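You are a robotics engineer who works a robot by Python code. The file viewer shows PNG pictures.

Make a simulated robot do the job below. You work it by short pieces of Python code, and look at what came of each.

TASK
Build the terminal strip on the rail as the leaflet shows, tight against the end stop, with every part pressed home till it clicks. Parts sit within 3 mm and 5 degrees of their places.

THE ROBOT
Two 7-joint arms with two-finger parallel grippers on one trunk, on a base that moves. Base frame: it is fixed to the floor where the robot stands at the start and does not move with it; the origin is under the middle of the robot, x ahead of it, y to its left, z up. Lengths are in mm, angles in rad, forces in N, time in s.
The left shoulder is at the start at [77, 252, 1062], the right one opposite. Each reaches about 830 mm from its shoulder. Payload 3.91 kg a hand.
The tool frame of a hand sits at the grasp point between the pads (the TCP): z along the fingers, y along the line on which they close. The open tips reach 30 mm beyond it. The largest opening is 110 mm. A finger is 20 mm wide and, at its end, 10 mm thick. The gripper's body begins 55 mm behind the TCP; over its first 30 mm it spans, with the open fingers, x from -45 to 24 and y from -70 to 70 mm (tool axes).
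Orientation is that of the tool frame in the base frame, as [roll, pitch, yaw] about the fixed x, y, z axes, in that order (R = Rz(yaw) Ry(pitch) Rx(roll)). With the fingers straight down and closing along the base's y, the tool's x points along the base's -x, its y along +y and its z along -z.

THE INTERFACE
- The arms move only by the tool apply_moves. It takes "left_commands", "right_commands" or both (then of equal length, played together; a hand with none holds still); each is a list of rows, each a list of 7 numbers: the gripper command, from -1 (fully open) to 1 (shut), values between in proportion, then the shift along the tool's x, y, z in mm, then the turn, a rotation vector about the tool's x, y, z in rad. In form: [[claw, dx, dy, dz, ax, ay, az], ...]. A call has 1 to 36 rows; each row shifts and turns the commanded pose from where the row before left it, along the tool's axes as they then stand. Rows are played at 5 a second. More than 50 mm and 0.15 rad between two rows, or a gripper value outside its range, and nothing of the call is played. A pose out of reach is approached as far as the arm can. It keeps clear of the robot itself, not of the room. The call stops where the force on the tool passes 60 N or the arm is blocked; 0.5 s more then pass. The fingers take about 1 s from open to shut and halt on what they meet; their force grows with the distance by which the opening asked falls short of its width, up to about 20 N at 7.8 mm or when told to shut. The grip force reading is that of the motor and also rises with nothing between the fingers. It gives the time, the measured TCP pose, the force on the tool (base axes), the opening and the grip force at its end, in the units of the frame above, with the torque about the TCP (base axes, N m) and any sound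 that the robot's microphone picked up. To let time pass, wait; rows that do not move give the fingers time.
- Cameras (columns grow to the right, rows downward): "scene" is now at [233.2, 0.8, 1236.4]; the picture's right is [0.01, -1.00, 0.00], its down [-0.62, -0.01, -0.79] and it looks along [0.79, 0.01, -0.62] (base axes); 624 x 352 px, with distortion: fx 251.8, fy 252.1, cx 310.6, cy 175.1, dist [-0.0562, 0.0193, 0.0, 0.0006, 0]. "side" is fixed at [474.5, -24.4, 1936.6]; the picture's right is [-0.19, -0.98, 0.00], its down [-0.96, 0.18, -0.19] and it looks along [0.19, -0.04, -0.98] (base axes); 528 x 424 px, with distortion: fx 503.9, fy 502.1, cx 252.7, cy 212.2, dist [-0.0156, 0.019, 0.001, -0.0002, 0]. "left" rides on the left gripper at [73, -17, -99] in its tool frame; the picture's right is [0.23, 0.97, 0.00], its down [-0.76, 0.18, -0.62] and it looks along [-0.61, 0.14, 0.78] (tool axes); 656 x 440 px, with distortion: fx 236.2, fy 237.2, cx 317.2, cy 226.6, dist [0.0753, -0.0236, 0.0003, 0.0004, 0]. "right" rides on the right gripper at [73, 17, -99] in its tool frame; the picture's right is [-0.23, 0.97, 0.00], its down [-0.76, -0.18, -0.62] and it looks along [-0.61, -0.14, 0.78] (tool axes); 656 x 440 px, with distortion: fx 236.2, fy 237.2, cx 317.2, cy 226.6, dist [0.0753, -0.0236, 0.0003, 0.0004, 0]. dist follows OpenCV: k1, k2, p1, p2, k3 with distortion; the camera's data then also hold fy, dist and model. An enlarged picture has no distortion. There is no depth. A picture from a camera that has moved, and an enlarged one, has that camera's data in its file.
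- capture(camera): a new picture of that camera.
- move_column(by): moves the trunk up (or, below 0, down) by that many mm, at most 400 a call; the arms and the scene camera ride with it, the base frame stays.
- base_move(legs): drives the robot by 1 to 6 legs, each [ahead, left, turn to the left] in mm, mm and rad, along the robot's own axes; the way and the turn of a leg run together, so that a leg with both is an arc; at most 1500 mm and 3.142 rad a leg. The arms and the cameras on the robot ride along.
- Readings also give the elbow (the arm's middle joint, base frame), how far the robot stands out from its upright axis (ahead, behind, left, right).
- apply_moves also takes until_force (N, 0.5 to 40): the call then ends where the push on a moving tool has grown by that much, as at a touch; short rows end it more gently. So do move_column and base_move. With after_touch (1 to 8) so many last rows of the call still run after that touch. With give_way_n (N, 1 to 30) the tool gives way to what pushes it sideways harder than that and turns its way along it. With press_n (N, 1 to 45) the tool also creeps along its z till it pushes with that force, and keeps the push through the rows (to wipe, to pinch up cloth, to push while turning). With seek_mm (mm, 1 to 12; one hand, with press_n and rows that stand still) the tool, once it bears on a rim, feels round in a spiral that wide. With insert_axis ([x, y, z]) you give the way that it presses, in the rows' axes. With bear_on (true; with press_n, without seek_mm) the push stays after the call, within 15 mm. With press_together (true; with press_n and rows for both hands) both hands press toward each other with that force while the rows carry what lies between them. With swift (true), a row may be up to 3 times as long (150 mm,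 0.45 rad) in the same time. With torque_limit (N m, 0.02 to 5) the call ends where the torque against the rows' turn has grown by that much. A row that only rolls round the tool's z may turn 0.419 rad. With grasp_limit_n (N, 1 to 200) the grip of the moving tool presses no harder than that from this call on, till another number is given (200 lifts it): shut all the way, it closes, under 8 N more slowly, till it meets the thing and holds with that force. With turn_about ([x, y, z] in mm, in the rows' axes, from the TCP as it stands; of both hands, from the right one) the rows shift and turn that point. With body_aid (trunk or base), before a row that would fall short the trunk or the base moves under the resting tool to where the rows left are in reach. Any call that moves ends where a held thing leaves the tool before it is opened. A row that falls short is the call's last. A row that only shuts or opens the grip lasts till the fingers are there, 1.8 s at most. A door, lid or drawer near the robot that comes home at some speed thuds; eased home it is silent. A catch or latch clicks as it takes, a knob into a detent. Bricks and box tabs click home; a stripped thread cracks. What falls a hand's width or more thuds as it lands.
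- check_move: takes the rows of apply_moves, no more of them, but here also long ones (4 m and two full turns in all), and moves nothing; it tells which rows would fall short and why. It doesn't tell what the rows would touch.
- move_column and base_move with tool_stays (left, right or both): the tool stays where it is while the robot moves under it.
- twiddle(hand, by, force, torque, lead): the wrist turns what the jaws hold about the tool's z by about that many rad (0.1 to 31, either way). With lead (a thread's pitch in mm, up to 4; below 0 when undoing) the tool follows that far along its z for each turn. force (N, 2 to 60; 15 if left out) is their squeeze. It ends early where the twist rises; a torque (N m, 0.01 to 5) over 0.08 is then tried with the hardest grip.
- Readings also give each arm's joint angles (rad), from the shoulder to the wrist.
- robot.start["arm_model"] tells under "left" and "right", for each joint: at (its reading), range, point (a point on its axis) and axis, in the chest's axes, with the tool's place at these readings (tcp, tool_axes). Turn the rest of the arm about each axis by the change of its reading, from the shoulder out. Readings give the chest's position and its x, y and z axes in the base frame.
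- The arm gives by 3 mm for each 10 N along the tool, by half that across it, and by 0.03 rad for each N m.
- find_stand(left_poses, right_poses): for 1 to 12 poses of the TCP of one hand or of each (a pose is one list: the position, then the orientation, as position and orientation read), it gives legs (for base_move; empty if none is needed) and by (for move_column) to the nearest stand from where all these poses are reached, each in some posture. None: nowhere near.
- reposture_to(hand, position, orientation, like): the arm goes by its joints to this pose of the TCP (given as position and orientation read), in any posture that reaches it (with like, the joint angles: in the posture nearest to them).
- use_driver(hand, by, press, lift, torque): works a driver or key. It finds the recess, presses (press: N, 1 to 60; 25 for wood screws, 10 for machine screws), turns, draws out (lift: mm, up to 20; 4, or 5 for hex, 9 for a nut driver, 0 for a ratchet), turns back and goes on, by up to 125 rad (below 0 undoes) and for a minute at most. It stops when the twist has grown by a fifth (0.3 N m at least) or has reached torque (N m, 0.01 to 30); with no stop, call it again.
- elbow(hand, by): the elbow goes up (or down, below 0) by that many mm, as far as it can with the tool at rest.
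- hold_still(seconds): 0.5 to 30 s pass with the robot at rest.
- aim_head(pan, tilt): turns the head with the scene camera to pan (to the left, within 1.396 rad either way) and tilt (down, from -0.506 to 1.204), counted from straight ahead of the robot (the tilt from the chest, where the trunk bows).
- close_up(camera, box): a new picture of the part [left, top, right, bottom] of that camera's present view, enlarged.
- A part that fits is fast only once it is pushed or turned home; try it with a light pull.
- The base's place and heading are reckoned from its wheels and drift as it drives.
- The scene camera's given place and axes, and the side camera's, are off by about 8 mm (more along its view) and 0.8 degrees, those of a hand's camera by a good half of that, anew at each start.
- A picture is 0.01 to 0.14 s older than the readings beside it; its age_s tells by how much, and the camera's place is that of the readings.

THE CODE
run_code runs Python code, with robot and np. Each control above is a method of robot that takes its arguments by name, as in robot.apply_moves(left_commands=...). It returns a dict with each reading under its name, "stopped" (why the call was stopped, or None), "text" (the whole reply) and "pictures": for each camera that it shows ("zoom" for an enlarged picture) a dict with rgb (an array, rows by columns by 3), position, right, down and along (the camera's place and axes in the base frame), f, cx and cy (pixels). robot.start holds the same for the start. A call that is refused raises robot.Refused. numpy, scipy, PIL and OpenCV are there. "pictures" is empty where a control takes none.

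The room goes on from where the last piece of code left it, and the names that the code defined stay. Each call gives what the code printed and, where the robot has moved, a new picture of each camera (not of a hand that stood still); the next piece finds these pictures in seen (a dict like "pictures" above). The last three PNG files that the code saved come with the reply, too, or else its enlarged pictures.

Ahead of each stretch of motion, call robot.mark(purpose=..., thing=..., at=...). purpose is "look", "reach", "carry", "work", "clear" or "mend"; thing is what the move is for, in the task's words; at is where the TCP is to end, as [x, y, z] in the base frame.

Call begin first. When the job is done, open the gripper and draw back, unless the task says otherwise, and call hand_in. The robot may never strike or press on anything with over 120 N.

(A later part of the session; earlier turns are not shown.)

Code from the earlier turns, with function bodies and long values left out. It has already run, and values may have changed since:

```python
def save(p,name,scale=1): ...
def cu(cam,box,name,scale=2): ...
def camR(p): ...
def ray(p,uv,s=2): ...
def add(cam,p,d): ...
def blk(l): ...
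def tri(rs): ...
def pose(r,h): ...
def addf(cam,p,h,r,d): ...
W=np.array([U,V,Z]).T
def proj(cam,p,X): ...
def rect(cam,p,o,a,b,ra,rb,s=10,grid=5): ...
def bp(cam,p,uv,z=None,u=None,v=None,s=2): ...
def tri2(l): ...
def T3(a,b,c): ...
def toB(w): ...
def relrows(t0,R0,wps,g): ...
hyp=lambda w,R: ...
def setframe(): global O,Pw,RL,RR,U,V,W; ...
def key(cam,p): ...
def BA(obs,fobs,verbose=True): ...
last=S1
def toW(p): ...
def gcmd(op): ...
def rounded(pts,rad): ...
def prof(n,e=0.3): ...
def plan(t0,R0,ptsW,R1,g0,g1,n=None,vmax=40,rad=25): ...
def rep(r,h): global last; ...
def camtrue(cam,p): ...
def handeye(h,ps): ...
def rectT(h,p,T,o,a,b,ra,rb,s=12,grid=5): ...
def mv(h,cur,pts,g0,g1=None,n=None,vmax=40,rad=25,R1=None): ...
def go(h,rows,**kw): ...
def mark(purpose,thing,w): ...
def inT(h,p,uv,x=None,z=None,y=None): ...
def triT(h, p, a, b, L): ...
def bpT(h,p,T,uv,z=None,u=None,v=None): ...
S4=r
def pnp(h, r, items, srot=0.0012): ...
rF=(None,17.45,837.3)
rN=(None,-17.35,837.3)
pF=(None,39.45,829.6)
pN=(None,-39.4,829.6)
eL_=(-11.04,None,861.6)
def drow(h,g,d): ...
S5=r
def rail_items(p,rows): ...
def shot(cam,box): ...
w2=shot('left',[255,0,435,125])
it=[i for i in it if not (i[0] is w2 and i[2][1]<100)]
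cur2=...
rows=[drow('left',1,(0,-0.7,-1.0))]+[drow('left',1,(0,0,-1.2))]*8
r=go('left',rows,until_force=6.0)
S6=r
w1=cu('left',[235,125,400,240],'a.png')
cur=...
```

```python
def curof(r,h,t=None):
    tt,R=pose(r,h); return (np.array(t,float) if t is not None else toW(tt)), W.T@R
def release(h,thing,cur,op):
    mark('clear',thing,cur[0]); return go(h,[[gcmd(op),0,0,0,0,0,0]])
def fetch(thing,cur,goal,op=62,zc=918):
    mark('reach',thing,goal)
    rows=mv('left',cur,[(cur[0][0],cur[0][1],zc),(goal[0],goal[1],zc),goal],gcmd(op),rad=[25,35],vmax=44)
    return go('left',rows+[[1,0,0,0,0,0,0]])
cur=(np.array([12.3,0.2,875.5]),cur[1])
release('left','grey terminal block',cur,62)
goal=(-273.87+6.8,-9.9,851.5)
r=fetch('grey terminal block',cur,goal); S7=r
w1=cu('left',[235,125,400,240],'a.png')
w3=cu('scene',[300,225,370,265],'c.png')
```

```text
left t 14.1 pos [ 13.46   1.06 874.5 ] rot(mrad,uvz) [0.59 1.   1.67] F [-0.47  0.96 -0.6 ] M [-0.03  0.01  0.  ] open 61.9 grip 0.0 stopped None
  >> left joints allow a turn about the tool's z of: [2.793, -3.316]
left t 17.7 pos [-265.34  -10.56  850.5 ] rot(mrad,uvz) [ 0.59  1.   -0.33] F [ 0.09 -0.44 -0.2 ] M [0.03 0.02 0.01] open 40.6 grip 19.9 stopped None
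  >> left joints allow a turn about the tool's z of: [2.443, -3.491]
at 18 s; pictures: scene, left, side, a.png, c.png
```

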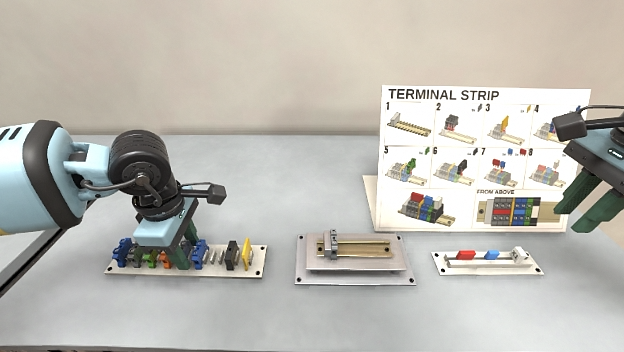

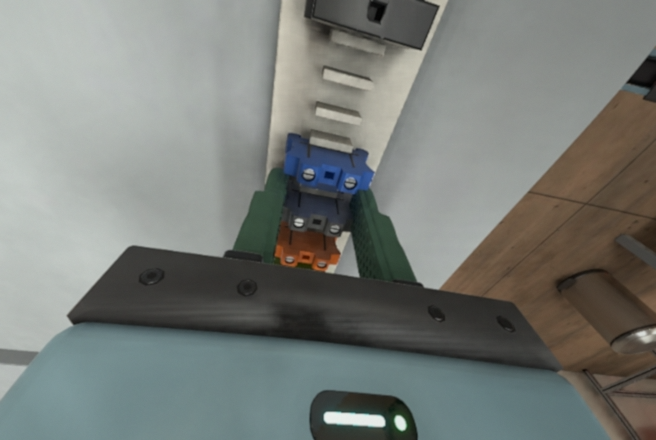

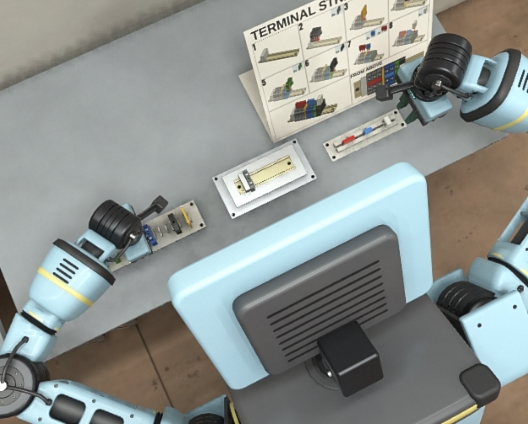

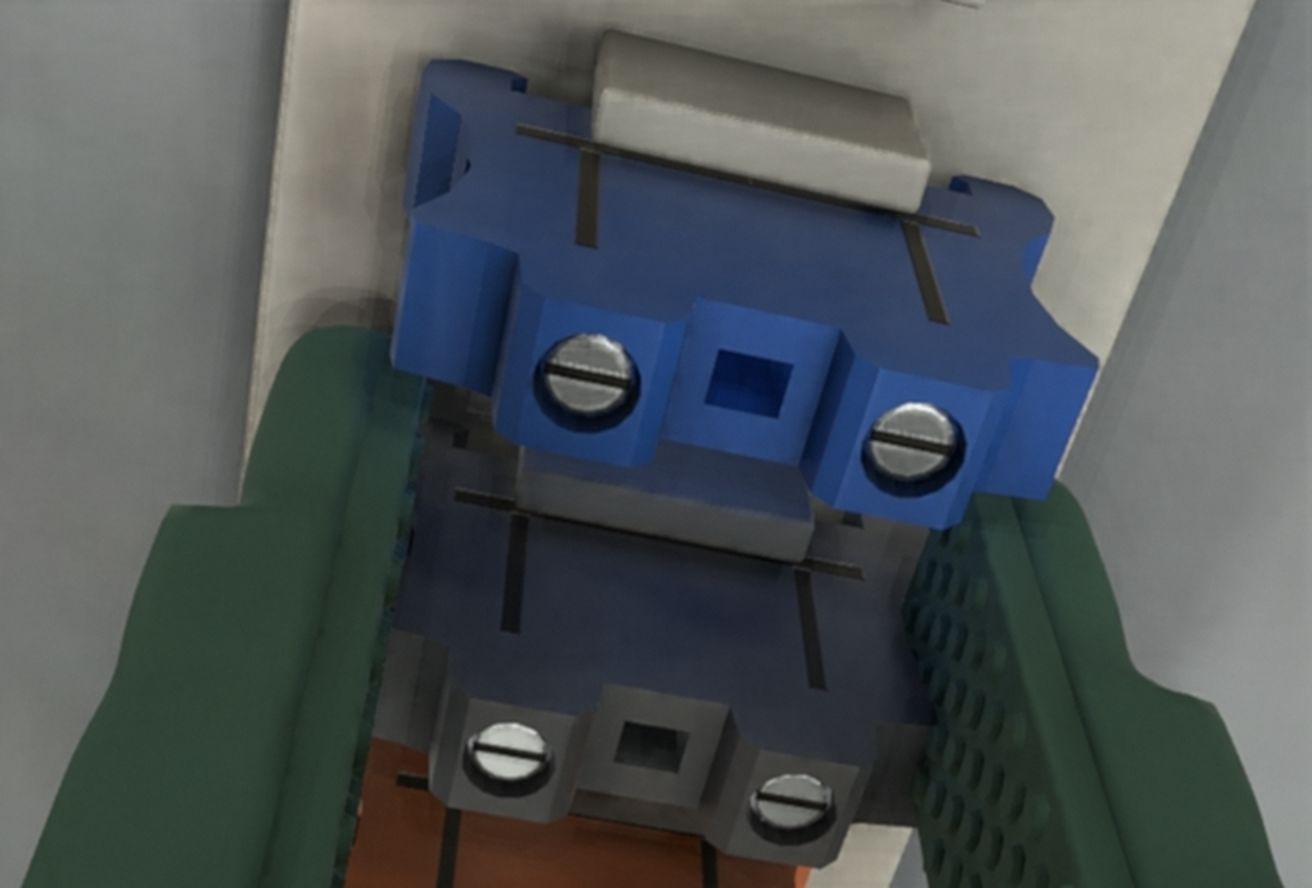

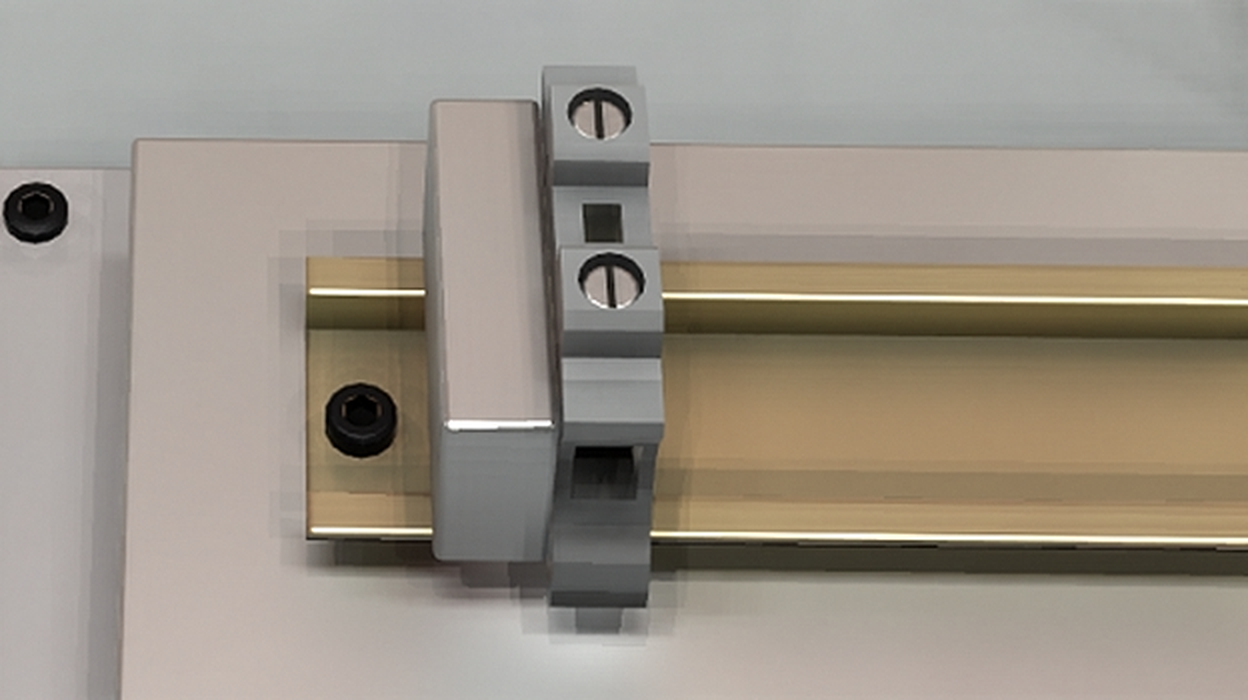

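```python
print('block1',bp('scene',w3,(599,115),z=871.4),bp('scene',w3,(612,281),z=871.4),'ref',bp('scene',w3,(361,411),z=833.2),bp('scene',w3,(555,426),z=861.6))
cur=pnp('left',S7,[(w1,Pw['b2f'],(587,382)),(w1,Pw['b2n'],(914,450))])
A=bpT('left',w1,cur,(508,758),z=846.7);B=bpT('left',w1,cur,(792,808),z=846.7); print(A,B,(A+B)/2-cur[0])
off=(A+B)/2-cur[0]
def carry(thing,cur,goal,zc=932):
    mark('carry',thing,goal)
    rows=mv('left',cur,[(cur[0][0],cur[0][1],zc),(goal[0],goal[1],zc),goal],1,rad=[35,18],vmax=44)
    return go('left',rows+[[1,0,0,0,0,0,0]]*0)
goal=(15.2-off[0]+2.0,0.0,882.5)
r=carry('grey terminal block',cur,goal,zc=934); S8=r
w1=cu('left',[235,125,400,240],'a.png')
w3=cu('scene',[300,225,370,265],'c.png')
```

```text
block1 [  5.83  10.79 871.4 ] [  5.92 -10.03 871.4 ] ref [-18.32   0.76 833.2 ] [  0.15 -20.39 861.6 ]
TCP [-266.1   -10.45  850.64] vs reading [-0.75  0.11  0.14] rot [ 0.59  1.   -0.35] res mm [ 0.02 -0.   -0.03  0.02]
[-273.68    0.14  846.7 ] [-273.68  -20.84  846.7 ] [-7.59  0.09 -3.94]
left t 20.7 pos [ 24.44   2.23 882.2 ] rot(mrad,uvz) [ 0.59  1.   -0.33] F [ 0.   0.  -0.7] M [ 0.03  0.   -0.01] open 40.6 grip 20.3 stopped None
  >> left joints allow a turn about the tool's z of: [2.618, -3.316]
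at 21 s; pictures: scene, left, side, a.png, c.png
```

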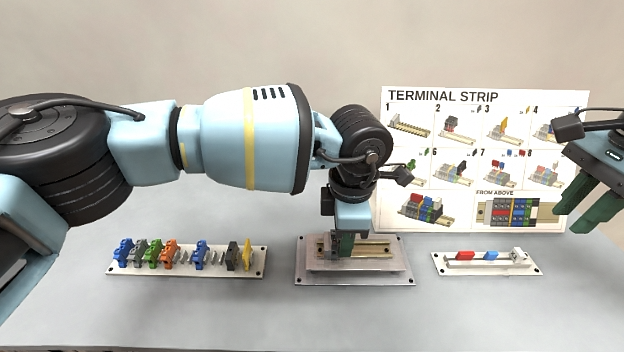

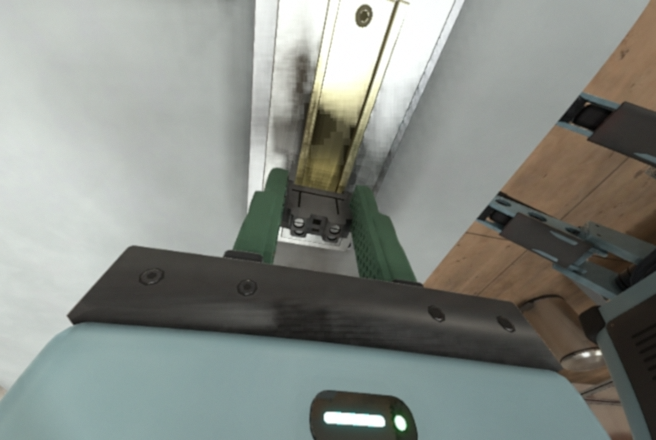

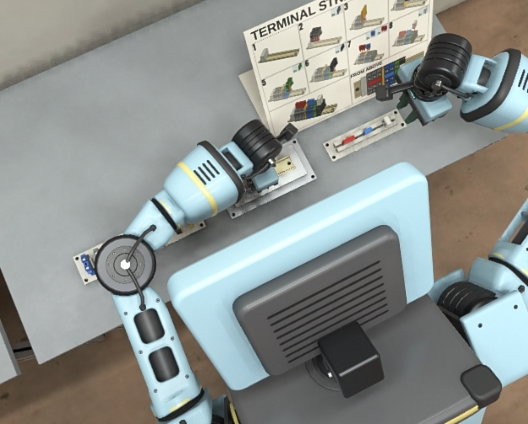

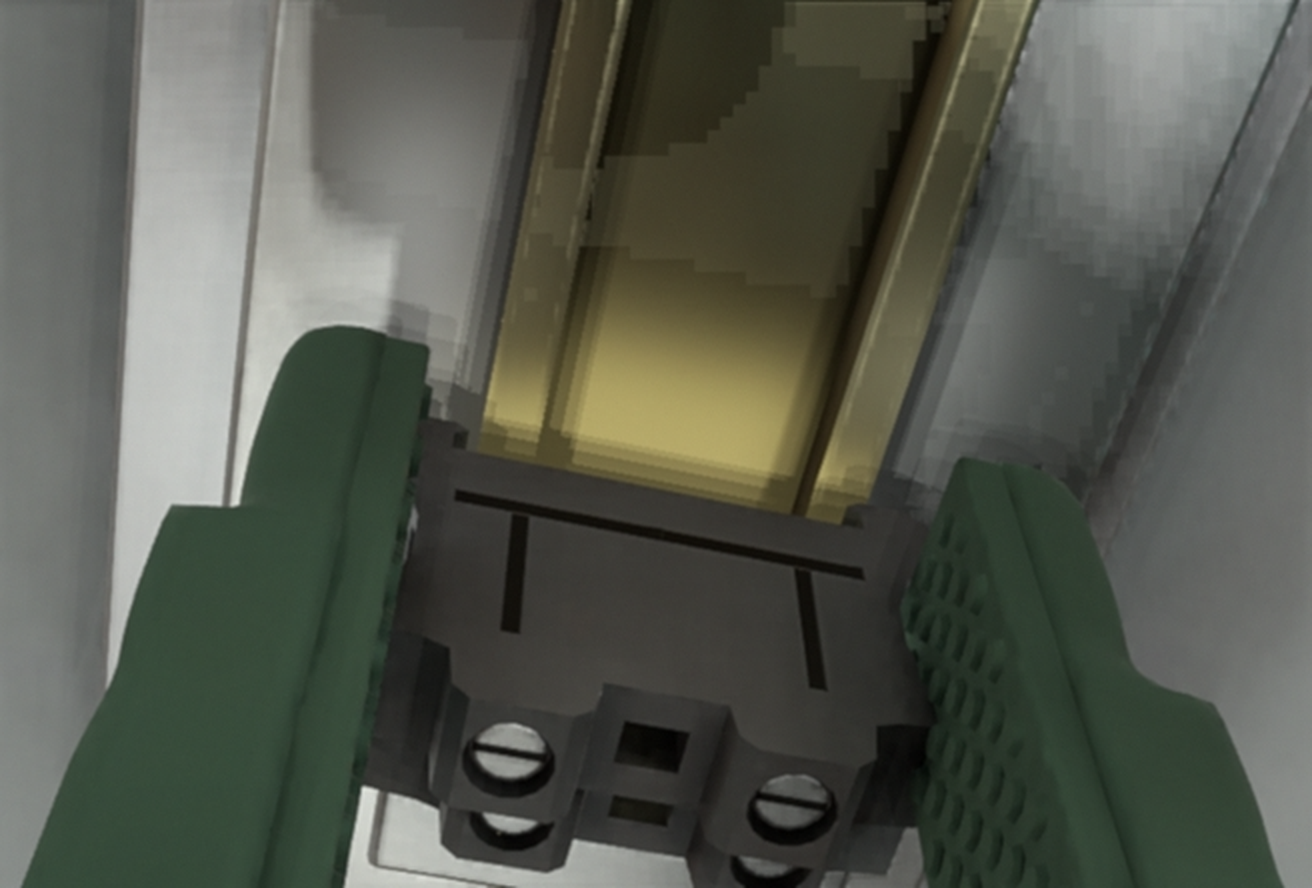

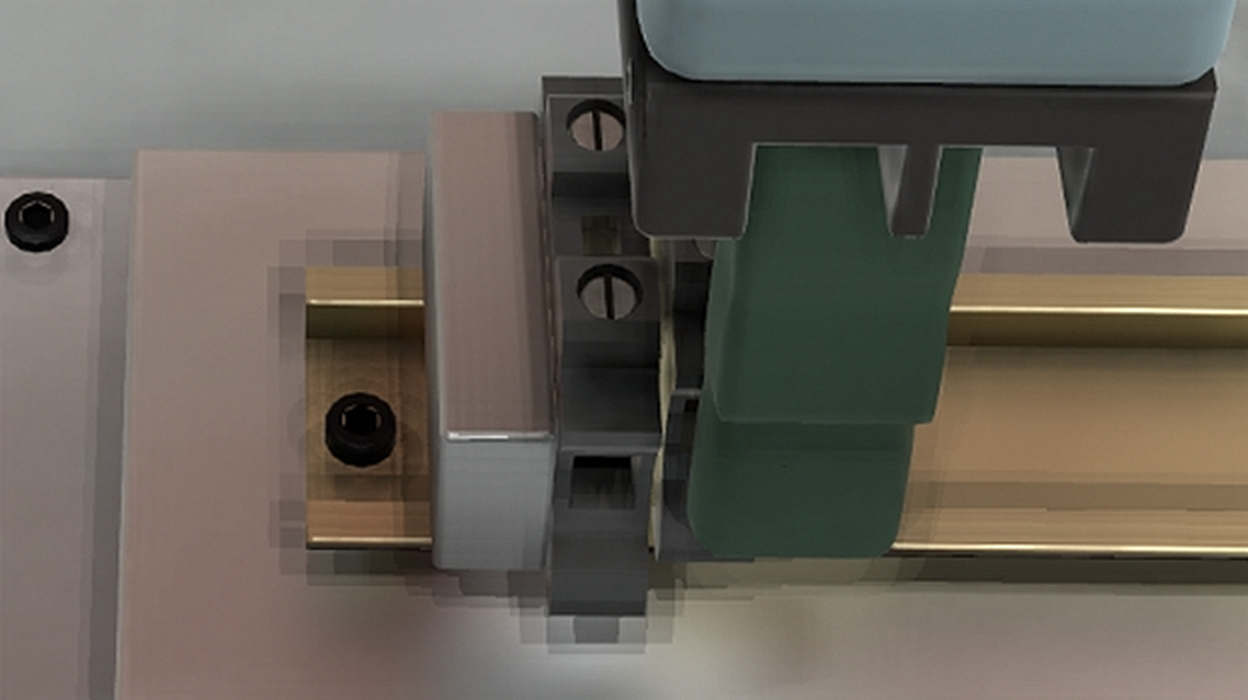

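```python
cur=pnp('left',S8,[(w1,rF,(562,0)),(w1,rF,(483,420)),(w1,rN,(1039,0)),(w1,rN,(873,490)),(w1,pF,(276,0)),(w1,pF,(226,500)),(w1,pN,(1299,0))])
vb=(bpT('left',w1,cur,(455,495),u=cur[0][0]-2.5)[1]+bpT('left',w1,cur,(863,575),u=cur[0][0]-2.5)[1])/2; print('v of block',vb,'(seated one read 0.25)')
mark('carry','grey terminal block',(23.3,0,881.5))
rows=[drow('left',1,(-0.5,-(vb-0.2),-0.7))]+[drow('left',1,(-0.4,0,0))]*7
r=go('left',rows,until_force=2.0); S9=r
w1=cu('left',[235,125,400,240],'a.png')
```

```text
TCP [ 24.44   1.72 882.16] vs reading [ 0.   -0.51 -0.04] rot [ 0.66  0.9  -0.92] res mm [-0.17 -0.04 -0.09  0.19  0.07  0.04 -0.02]
v of block 1.913733962540407 (seated one read 0.25)
left t 22.9 pos [ 24.09   0.16 882.3 ] rot(mrad,uvz) [ 0.59  1.   -0.33] F [0.88 0.18 0.  ] M [-0.02  0.01  0.02] open 40.6 grip 19.6 stopped stopped in row 8 (left hand): the force on the tool changed by as much as was asked; the commanded pose now lies on the row's line, as far along as the tool got
  >> left joints allow a turn about the tool's z of: [2.793, -3.316]
  >> stopped in row 8 (left hand): the force on the tool changed by as much as was asked; the commanded pose now lies on the row's line, as far along as the tool got
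at 23 s; pictures: scene, side, a.png
```

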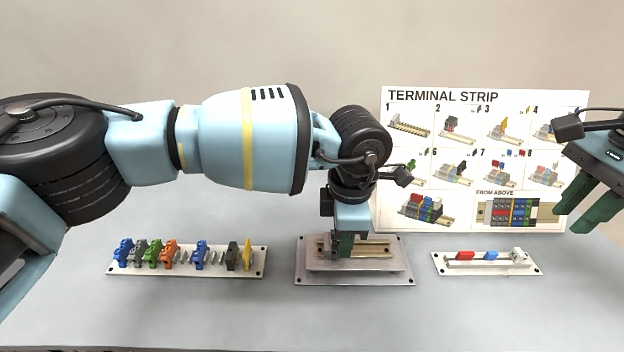

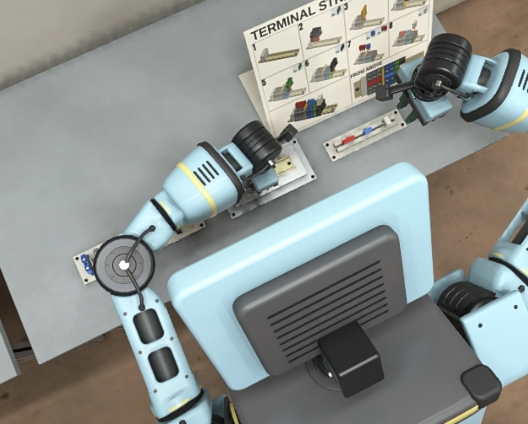

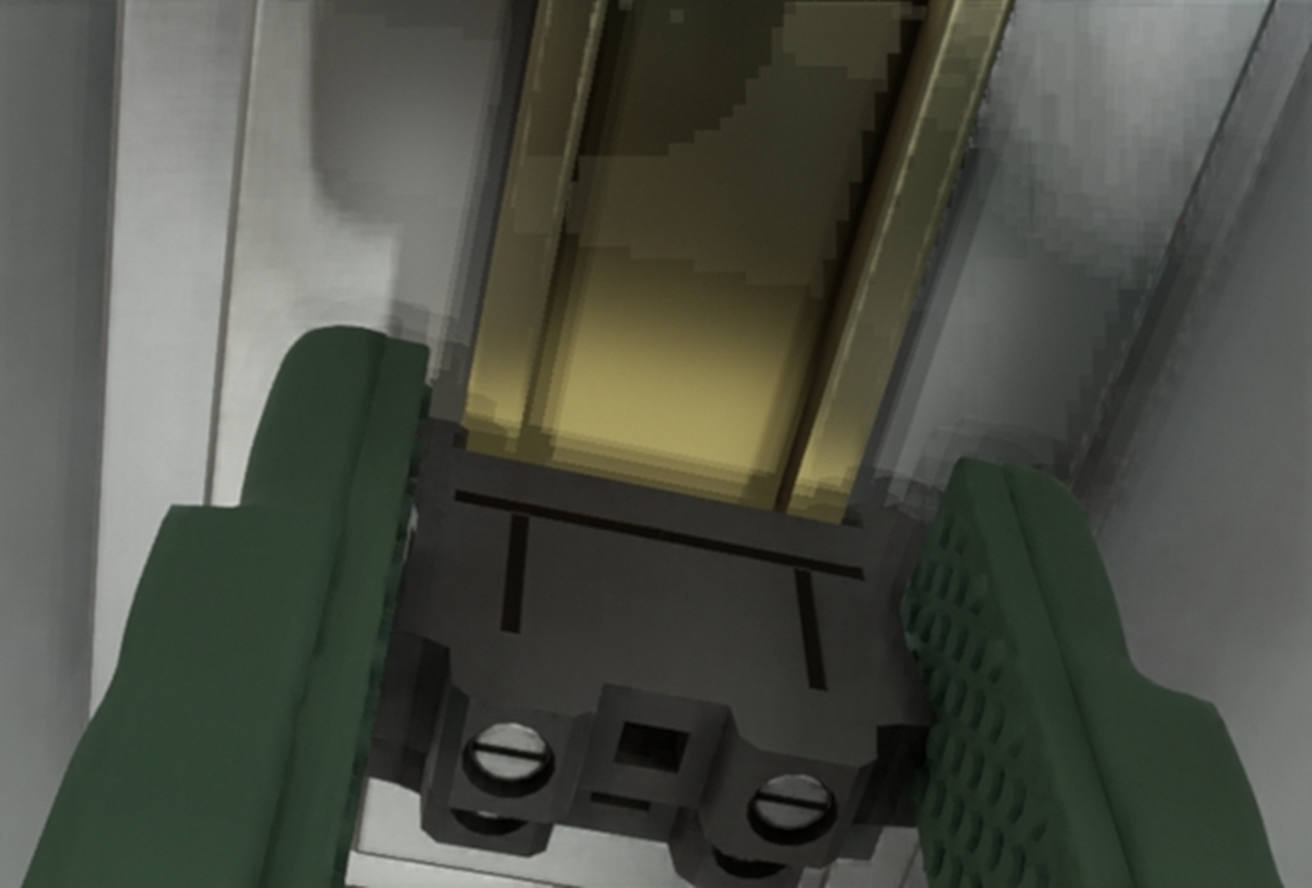

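```python
w3=cu('scene',[310,232,360,260],'b.png')
def press(thing,goal,dv=0,du=0,F=9.0,n=10,h='left',step=1.2):
    mark('work',thing,goal)
    rows=[drow(h,1,(du,dv,-1.0))]+[drow(h,1,(0,0,-step))]*n
    return go(h,rows,until_force=F)
r=press('grey terminal block',(23.3,0,875.5),dv=0.3); S10=r
w1=cu('left',[235,125,400,240],'a.png')
w3=cu('scene',[310,232,360,260],'c.png')
```

```text
left t 25.5 pos [ 23.58   0.19 875.7 ] rot(mrad,uvz) [ 0.59 -1.   -0.33] F [3.54 0.08 0.7 ] M [-0.06 -0.07  0.01] open 40.6 grip 20.0 stopped stopped in row 11 (left hand): the force on the tool changed by as much as was asked; the commanded pose now lies on the row's line, as far along as the tool got
  >> left joints allow a turn about the tool's z of: [2.793, -3.316]
  >> heard: snap, pop
  >> stopped in row 11 (left hand): the force on the tool changed by as much as was asked; the commanded pose now lies on the row's line, as far along as the tool got
at 26 s; pictures: scene, left, side, b.png, a.png, c.png
```

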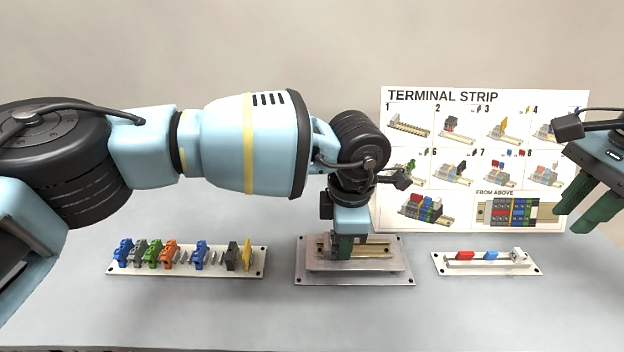

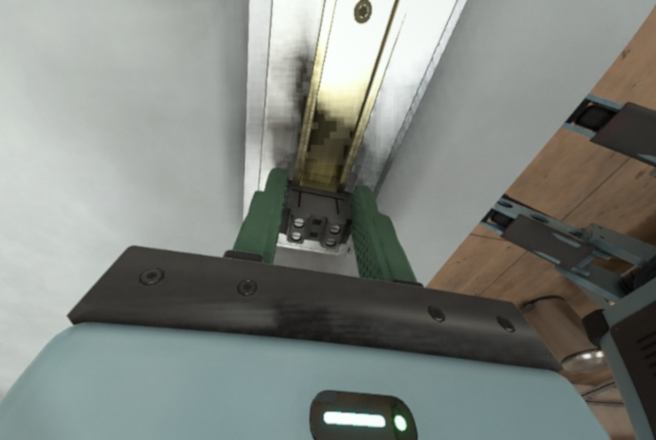

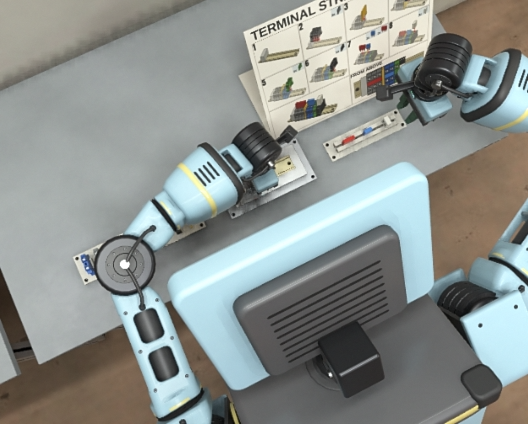

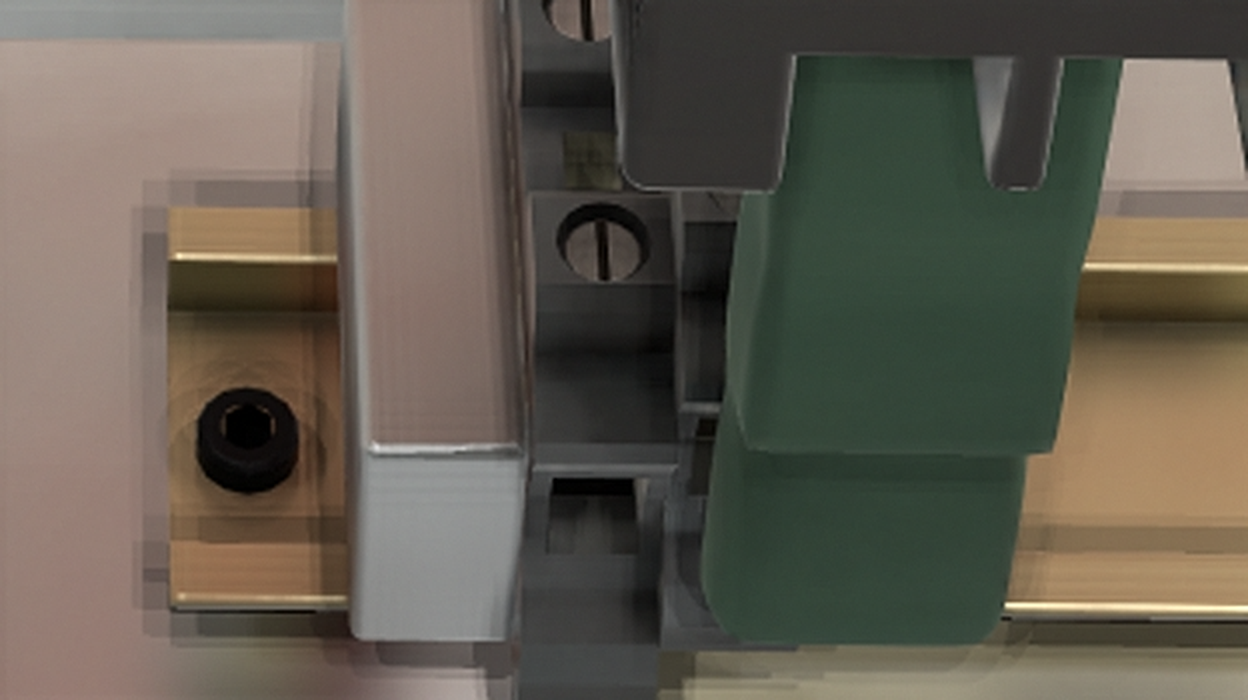

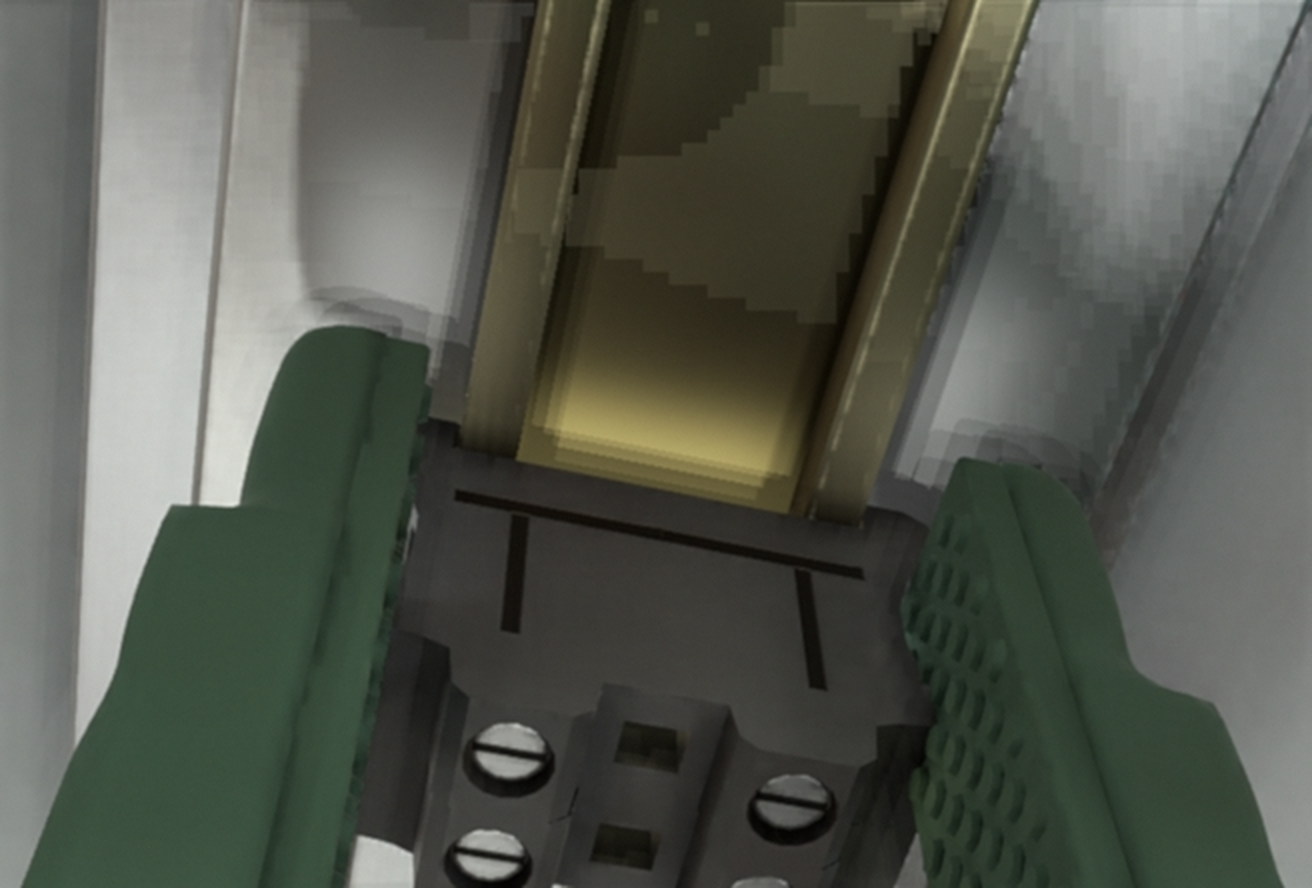

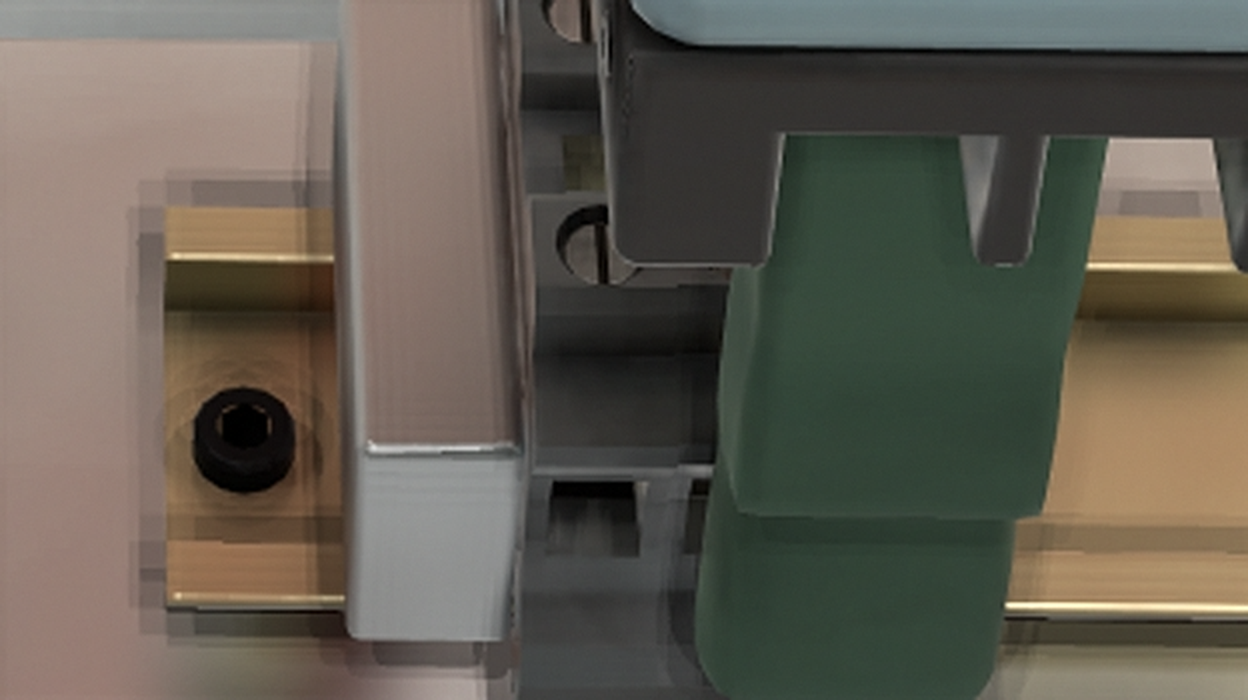

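```python
mark('work','grey terminal block',(23.6,0,876.5))
rows=[drow('left',1,(0.3,0,0.4))]+[drow('left',1,(0,0,0.4))]*5
r=go('left',rows,until_force=3.5); S11=r
w1=cu('left',[235,125,400,240],'a.png')
w3=cu('scene',[310,232,360,260],'c.png')
```

```text
left t 27.1 pos [ 23.68   0.16 875.6 ] rot(mrad,uvz) [ 0.59  1.   -0.33] F [ 0.85 -1.06 -0.8 ] M [-0.01 -0.02 -0.02] open 40.6 grip 20.0 stopped stopped in row 5 (left hand): the force on the tool changed by as much as was asked; the commanded pose now lies on the row's line, as far along as the tool got
  >> left joints allow a turn about the tool's z of: [2.793, -3.316]
  >> stopped in row 5 (left hand): the force on the tool changed by as much as was asked; the commanded pose now lies on the row's line, as far along as the tool got
at 27 s; pictures: scene, side, a.png, c.png
```

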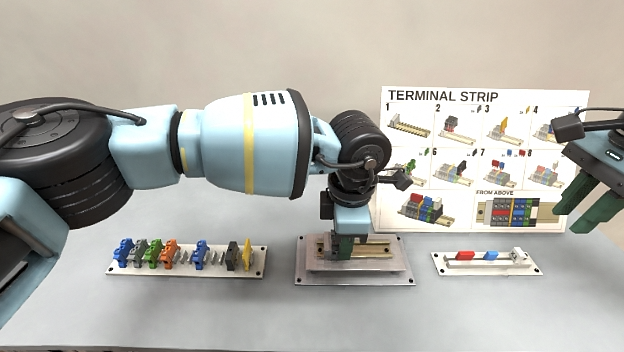

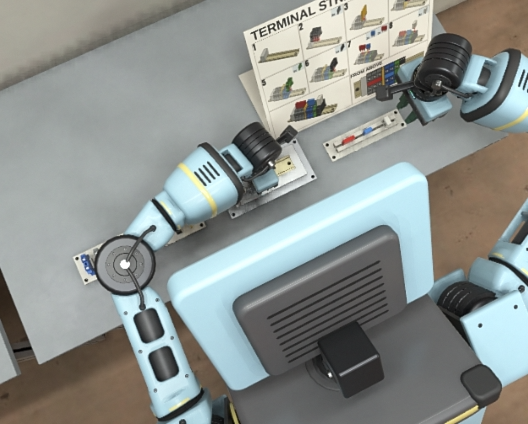

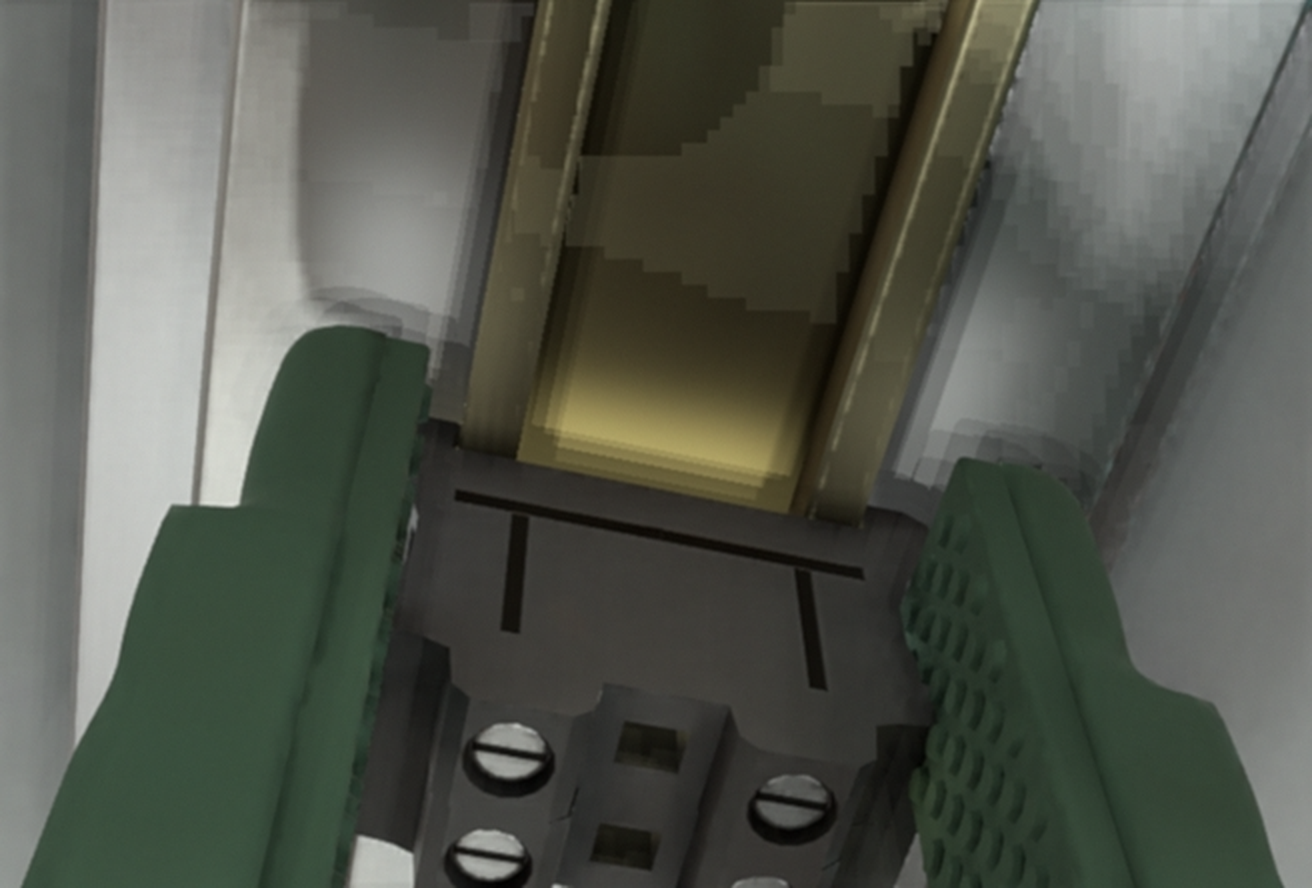

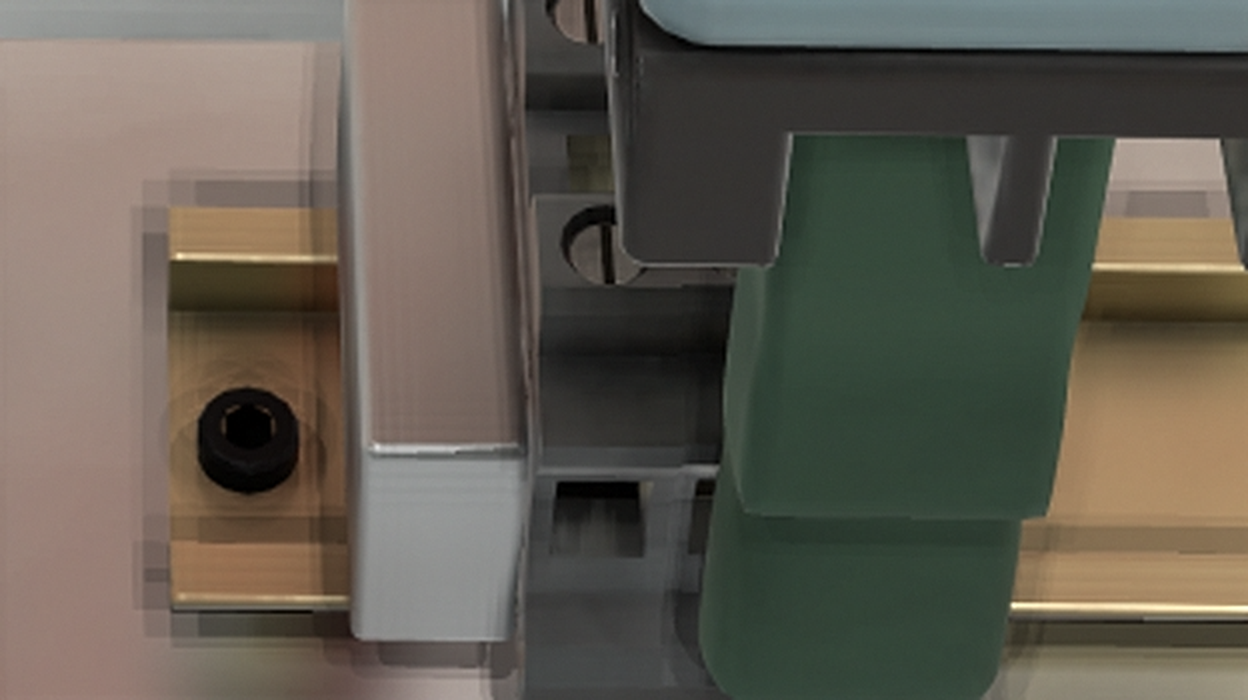

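```python
cur=(np.array([23.6,0.1,875.8]),curof(last,'left')[1])
release('left','grey terminal block',cur,58)
goal=(-0.7,0.1,906)
mark('mend','first grey terminal block',goal)
rows=mv('left',cur,[(23.6,0.1,908),(goal[0],goal[1],908),goal],gcmd(58),n=7,rad=[8,2])
for i in (5,6): rows[i][0]=gcmd(12)
rows[4][0]=gcmd(50)
rows+=[[gcmd(12),0,0,0,0,0,0]]
print(np.array(rows))
r=go('left',rows); S12=r
w1=cu('left',[235,110,400,225],'a.png')
w3=cu('scene',[305,225,365,259],'c.png')
```

```text
left t 27.6 pos [ 23.61   0.29 875.7 ] rot(mrad,uvz) [ 0.59  1.   -0.33] F [-0.22 -0.04  0.2 ] M [-0.02  0.01  0.03] open 57.6 grip 0.1 stopped None
  >> left joints allow a turn about the tool's z of: [2.793, -3.316]
[[-0.05 -0.   -0.   -3.61 -0.    0.   -0.  ]
 [-0.05 -0.01 -0.   -8.91 -0.    0.   -0.  ]
 [-0.05 -0.01 -0.   -9.89 -0.    0.   -0.  ]
 [-0.05 -3.3  -0.   -8.75 -0.    0.   -0.  ]
 [ 0.09 -9.73  0.   -1.03 -0.    0.   -0.  ]
 [ 0.78 -8.91  0.    0.   -0.    0.   -0.  ]
 [ 0.78 -2.37  0.    2.   -0.    0.   -0.  ]
 [ 0.78  0.    0.    0.    0.    0.    0.  ]]
left t 29.4 pos [ -0.49   0.07 905.6 ] rot(mrad,uvz) [ 2.59  1.   -0.33] F [ 0.66 -1.01  0.4 ] M [ 0.04 -0.01  0.02] open 12.2 grip 0.2 stopped None
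  >> left joints allow a turn about the tool's z of: [2.793, -3.316]
at 29 s; pictures: scene, left, side, a.png, c.png
```

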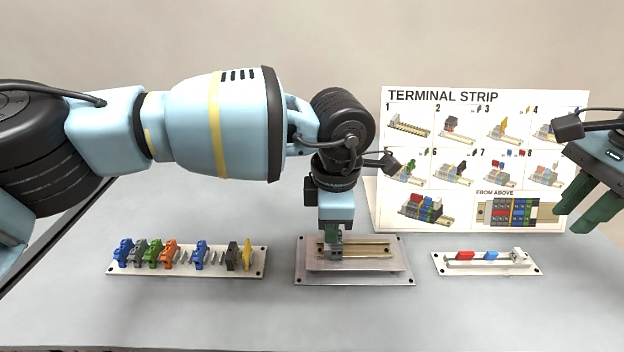

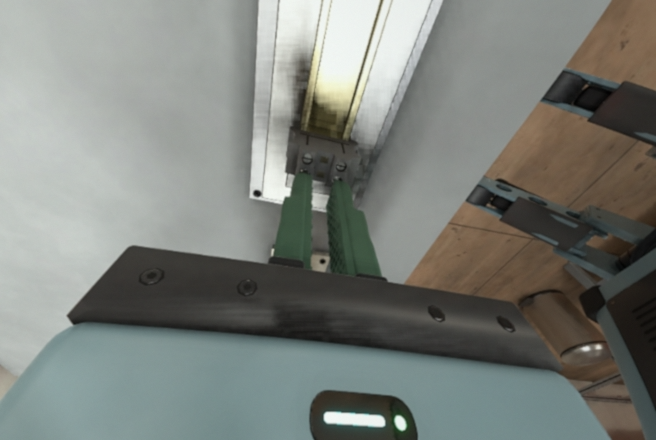

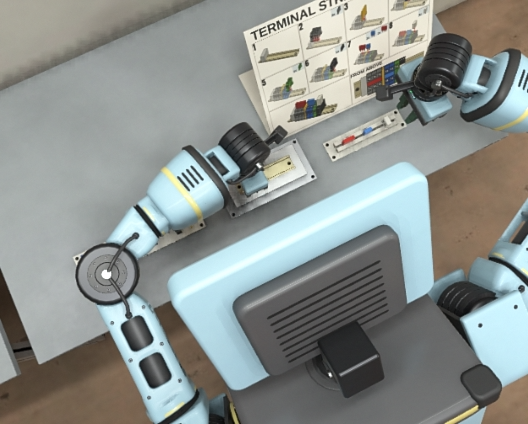

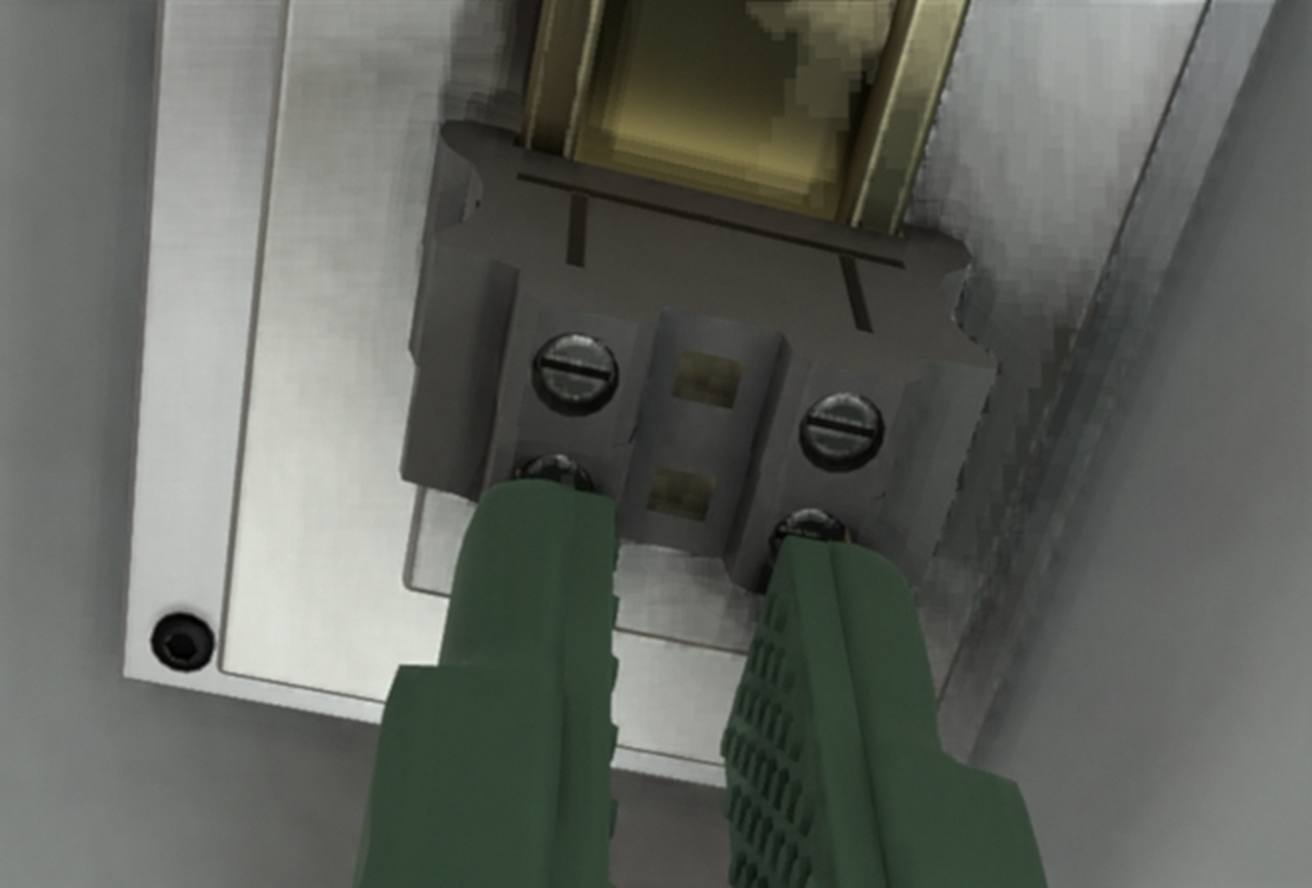

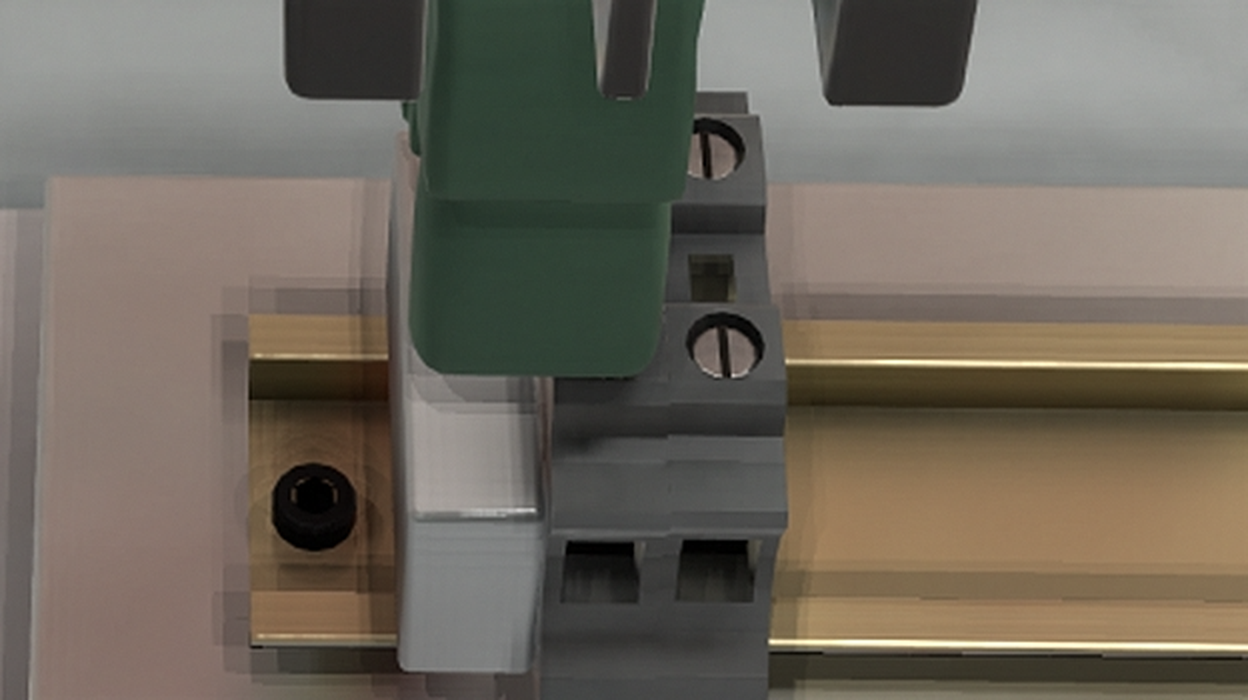

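```python
g=gcmd(12)
mark('mend','first grey terminal block',(-0.7,0.1,901.3))
rows=[drow('left',g,(0,0,-3))]+[drow('left',g,(0,0,-1.0))]*9
r=go('left',rows,until_force=10); S13=r
w3=cu('scene',[305,225,365,259],'c.png')
```

```text
left t 31.5 pos [ -1.54  -0.37 902.8 ] rot(mrad,uvz) [ 1.59 -6.   -2.32] F [ 0.53 -0.35  1.5 ] M [-0.01  0.01 -0.01] open 12.2 grip 0.1 stopped stopped in row 8 (left hand): the force on the tool changed by as much as was asked; the commanded pose now lies on the row's line, as far along as the tool got
  >> left joints allow a turn about the tool's z of: [2.793, -3.316]
  >> heard: snap
  >> stopped in row 8 (left hand): the force on the tool changed by as much as was asked; the commanded pose now lies on the row's line, as far along as the tool got
at 31 s; pictures: scene, left, side, c.png
```

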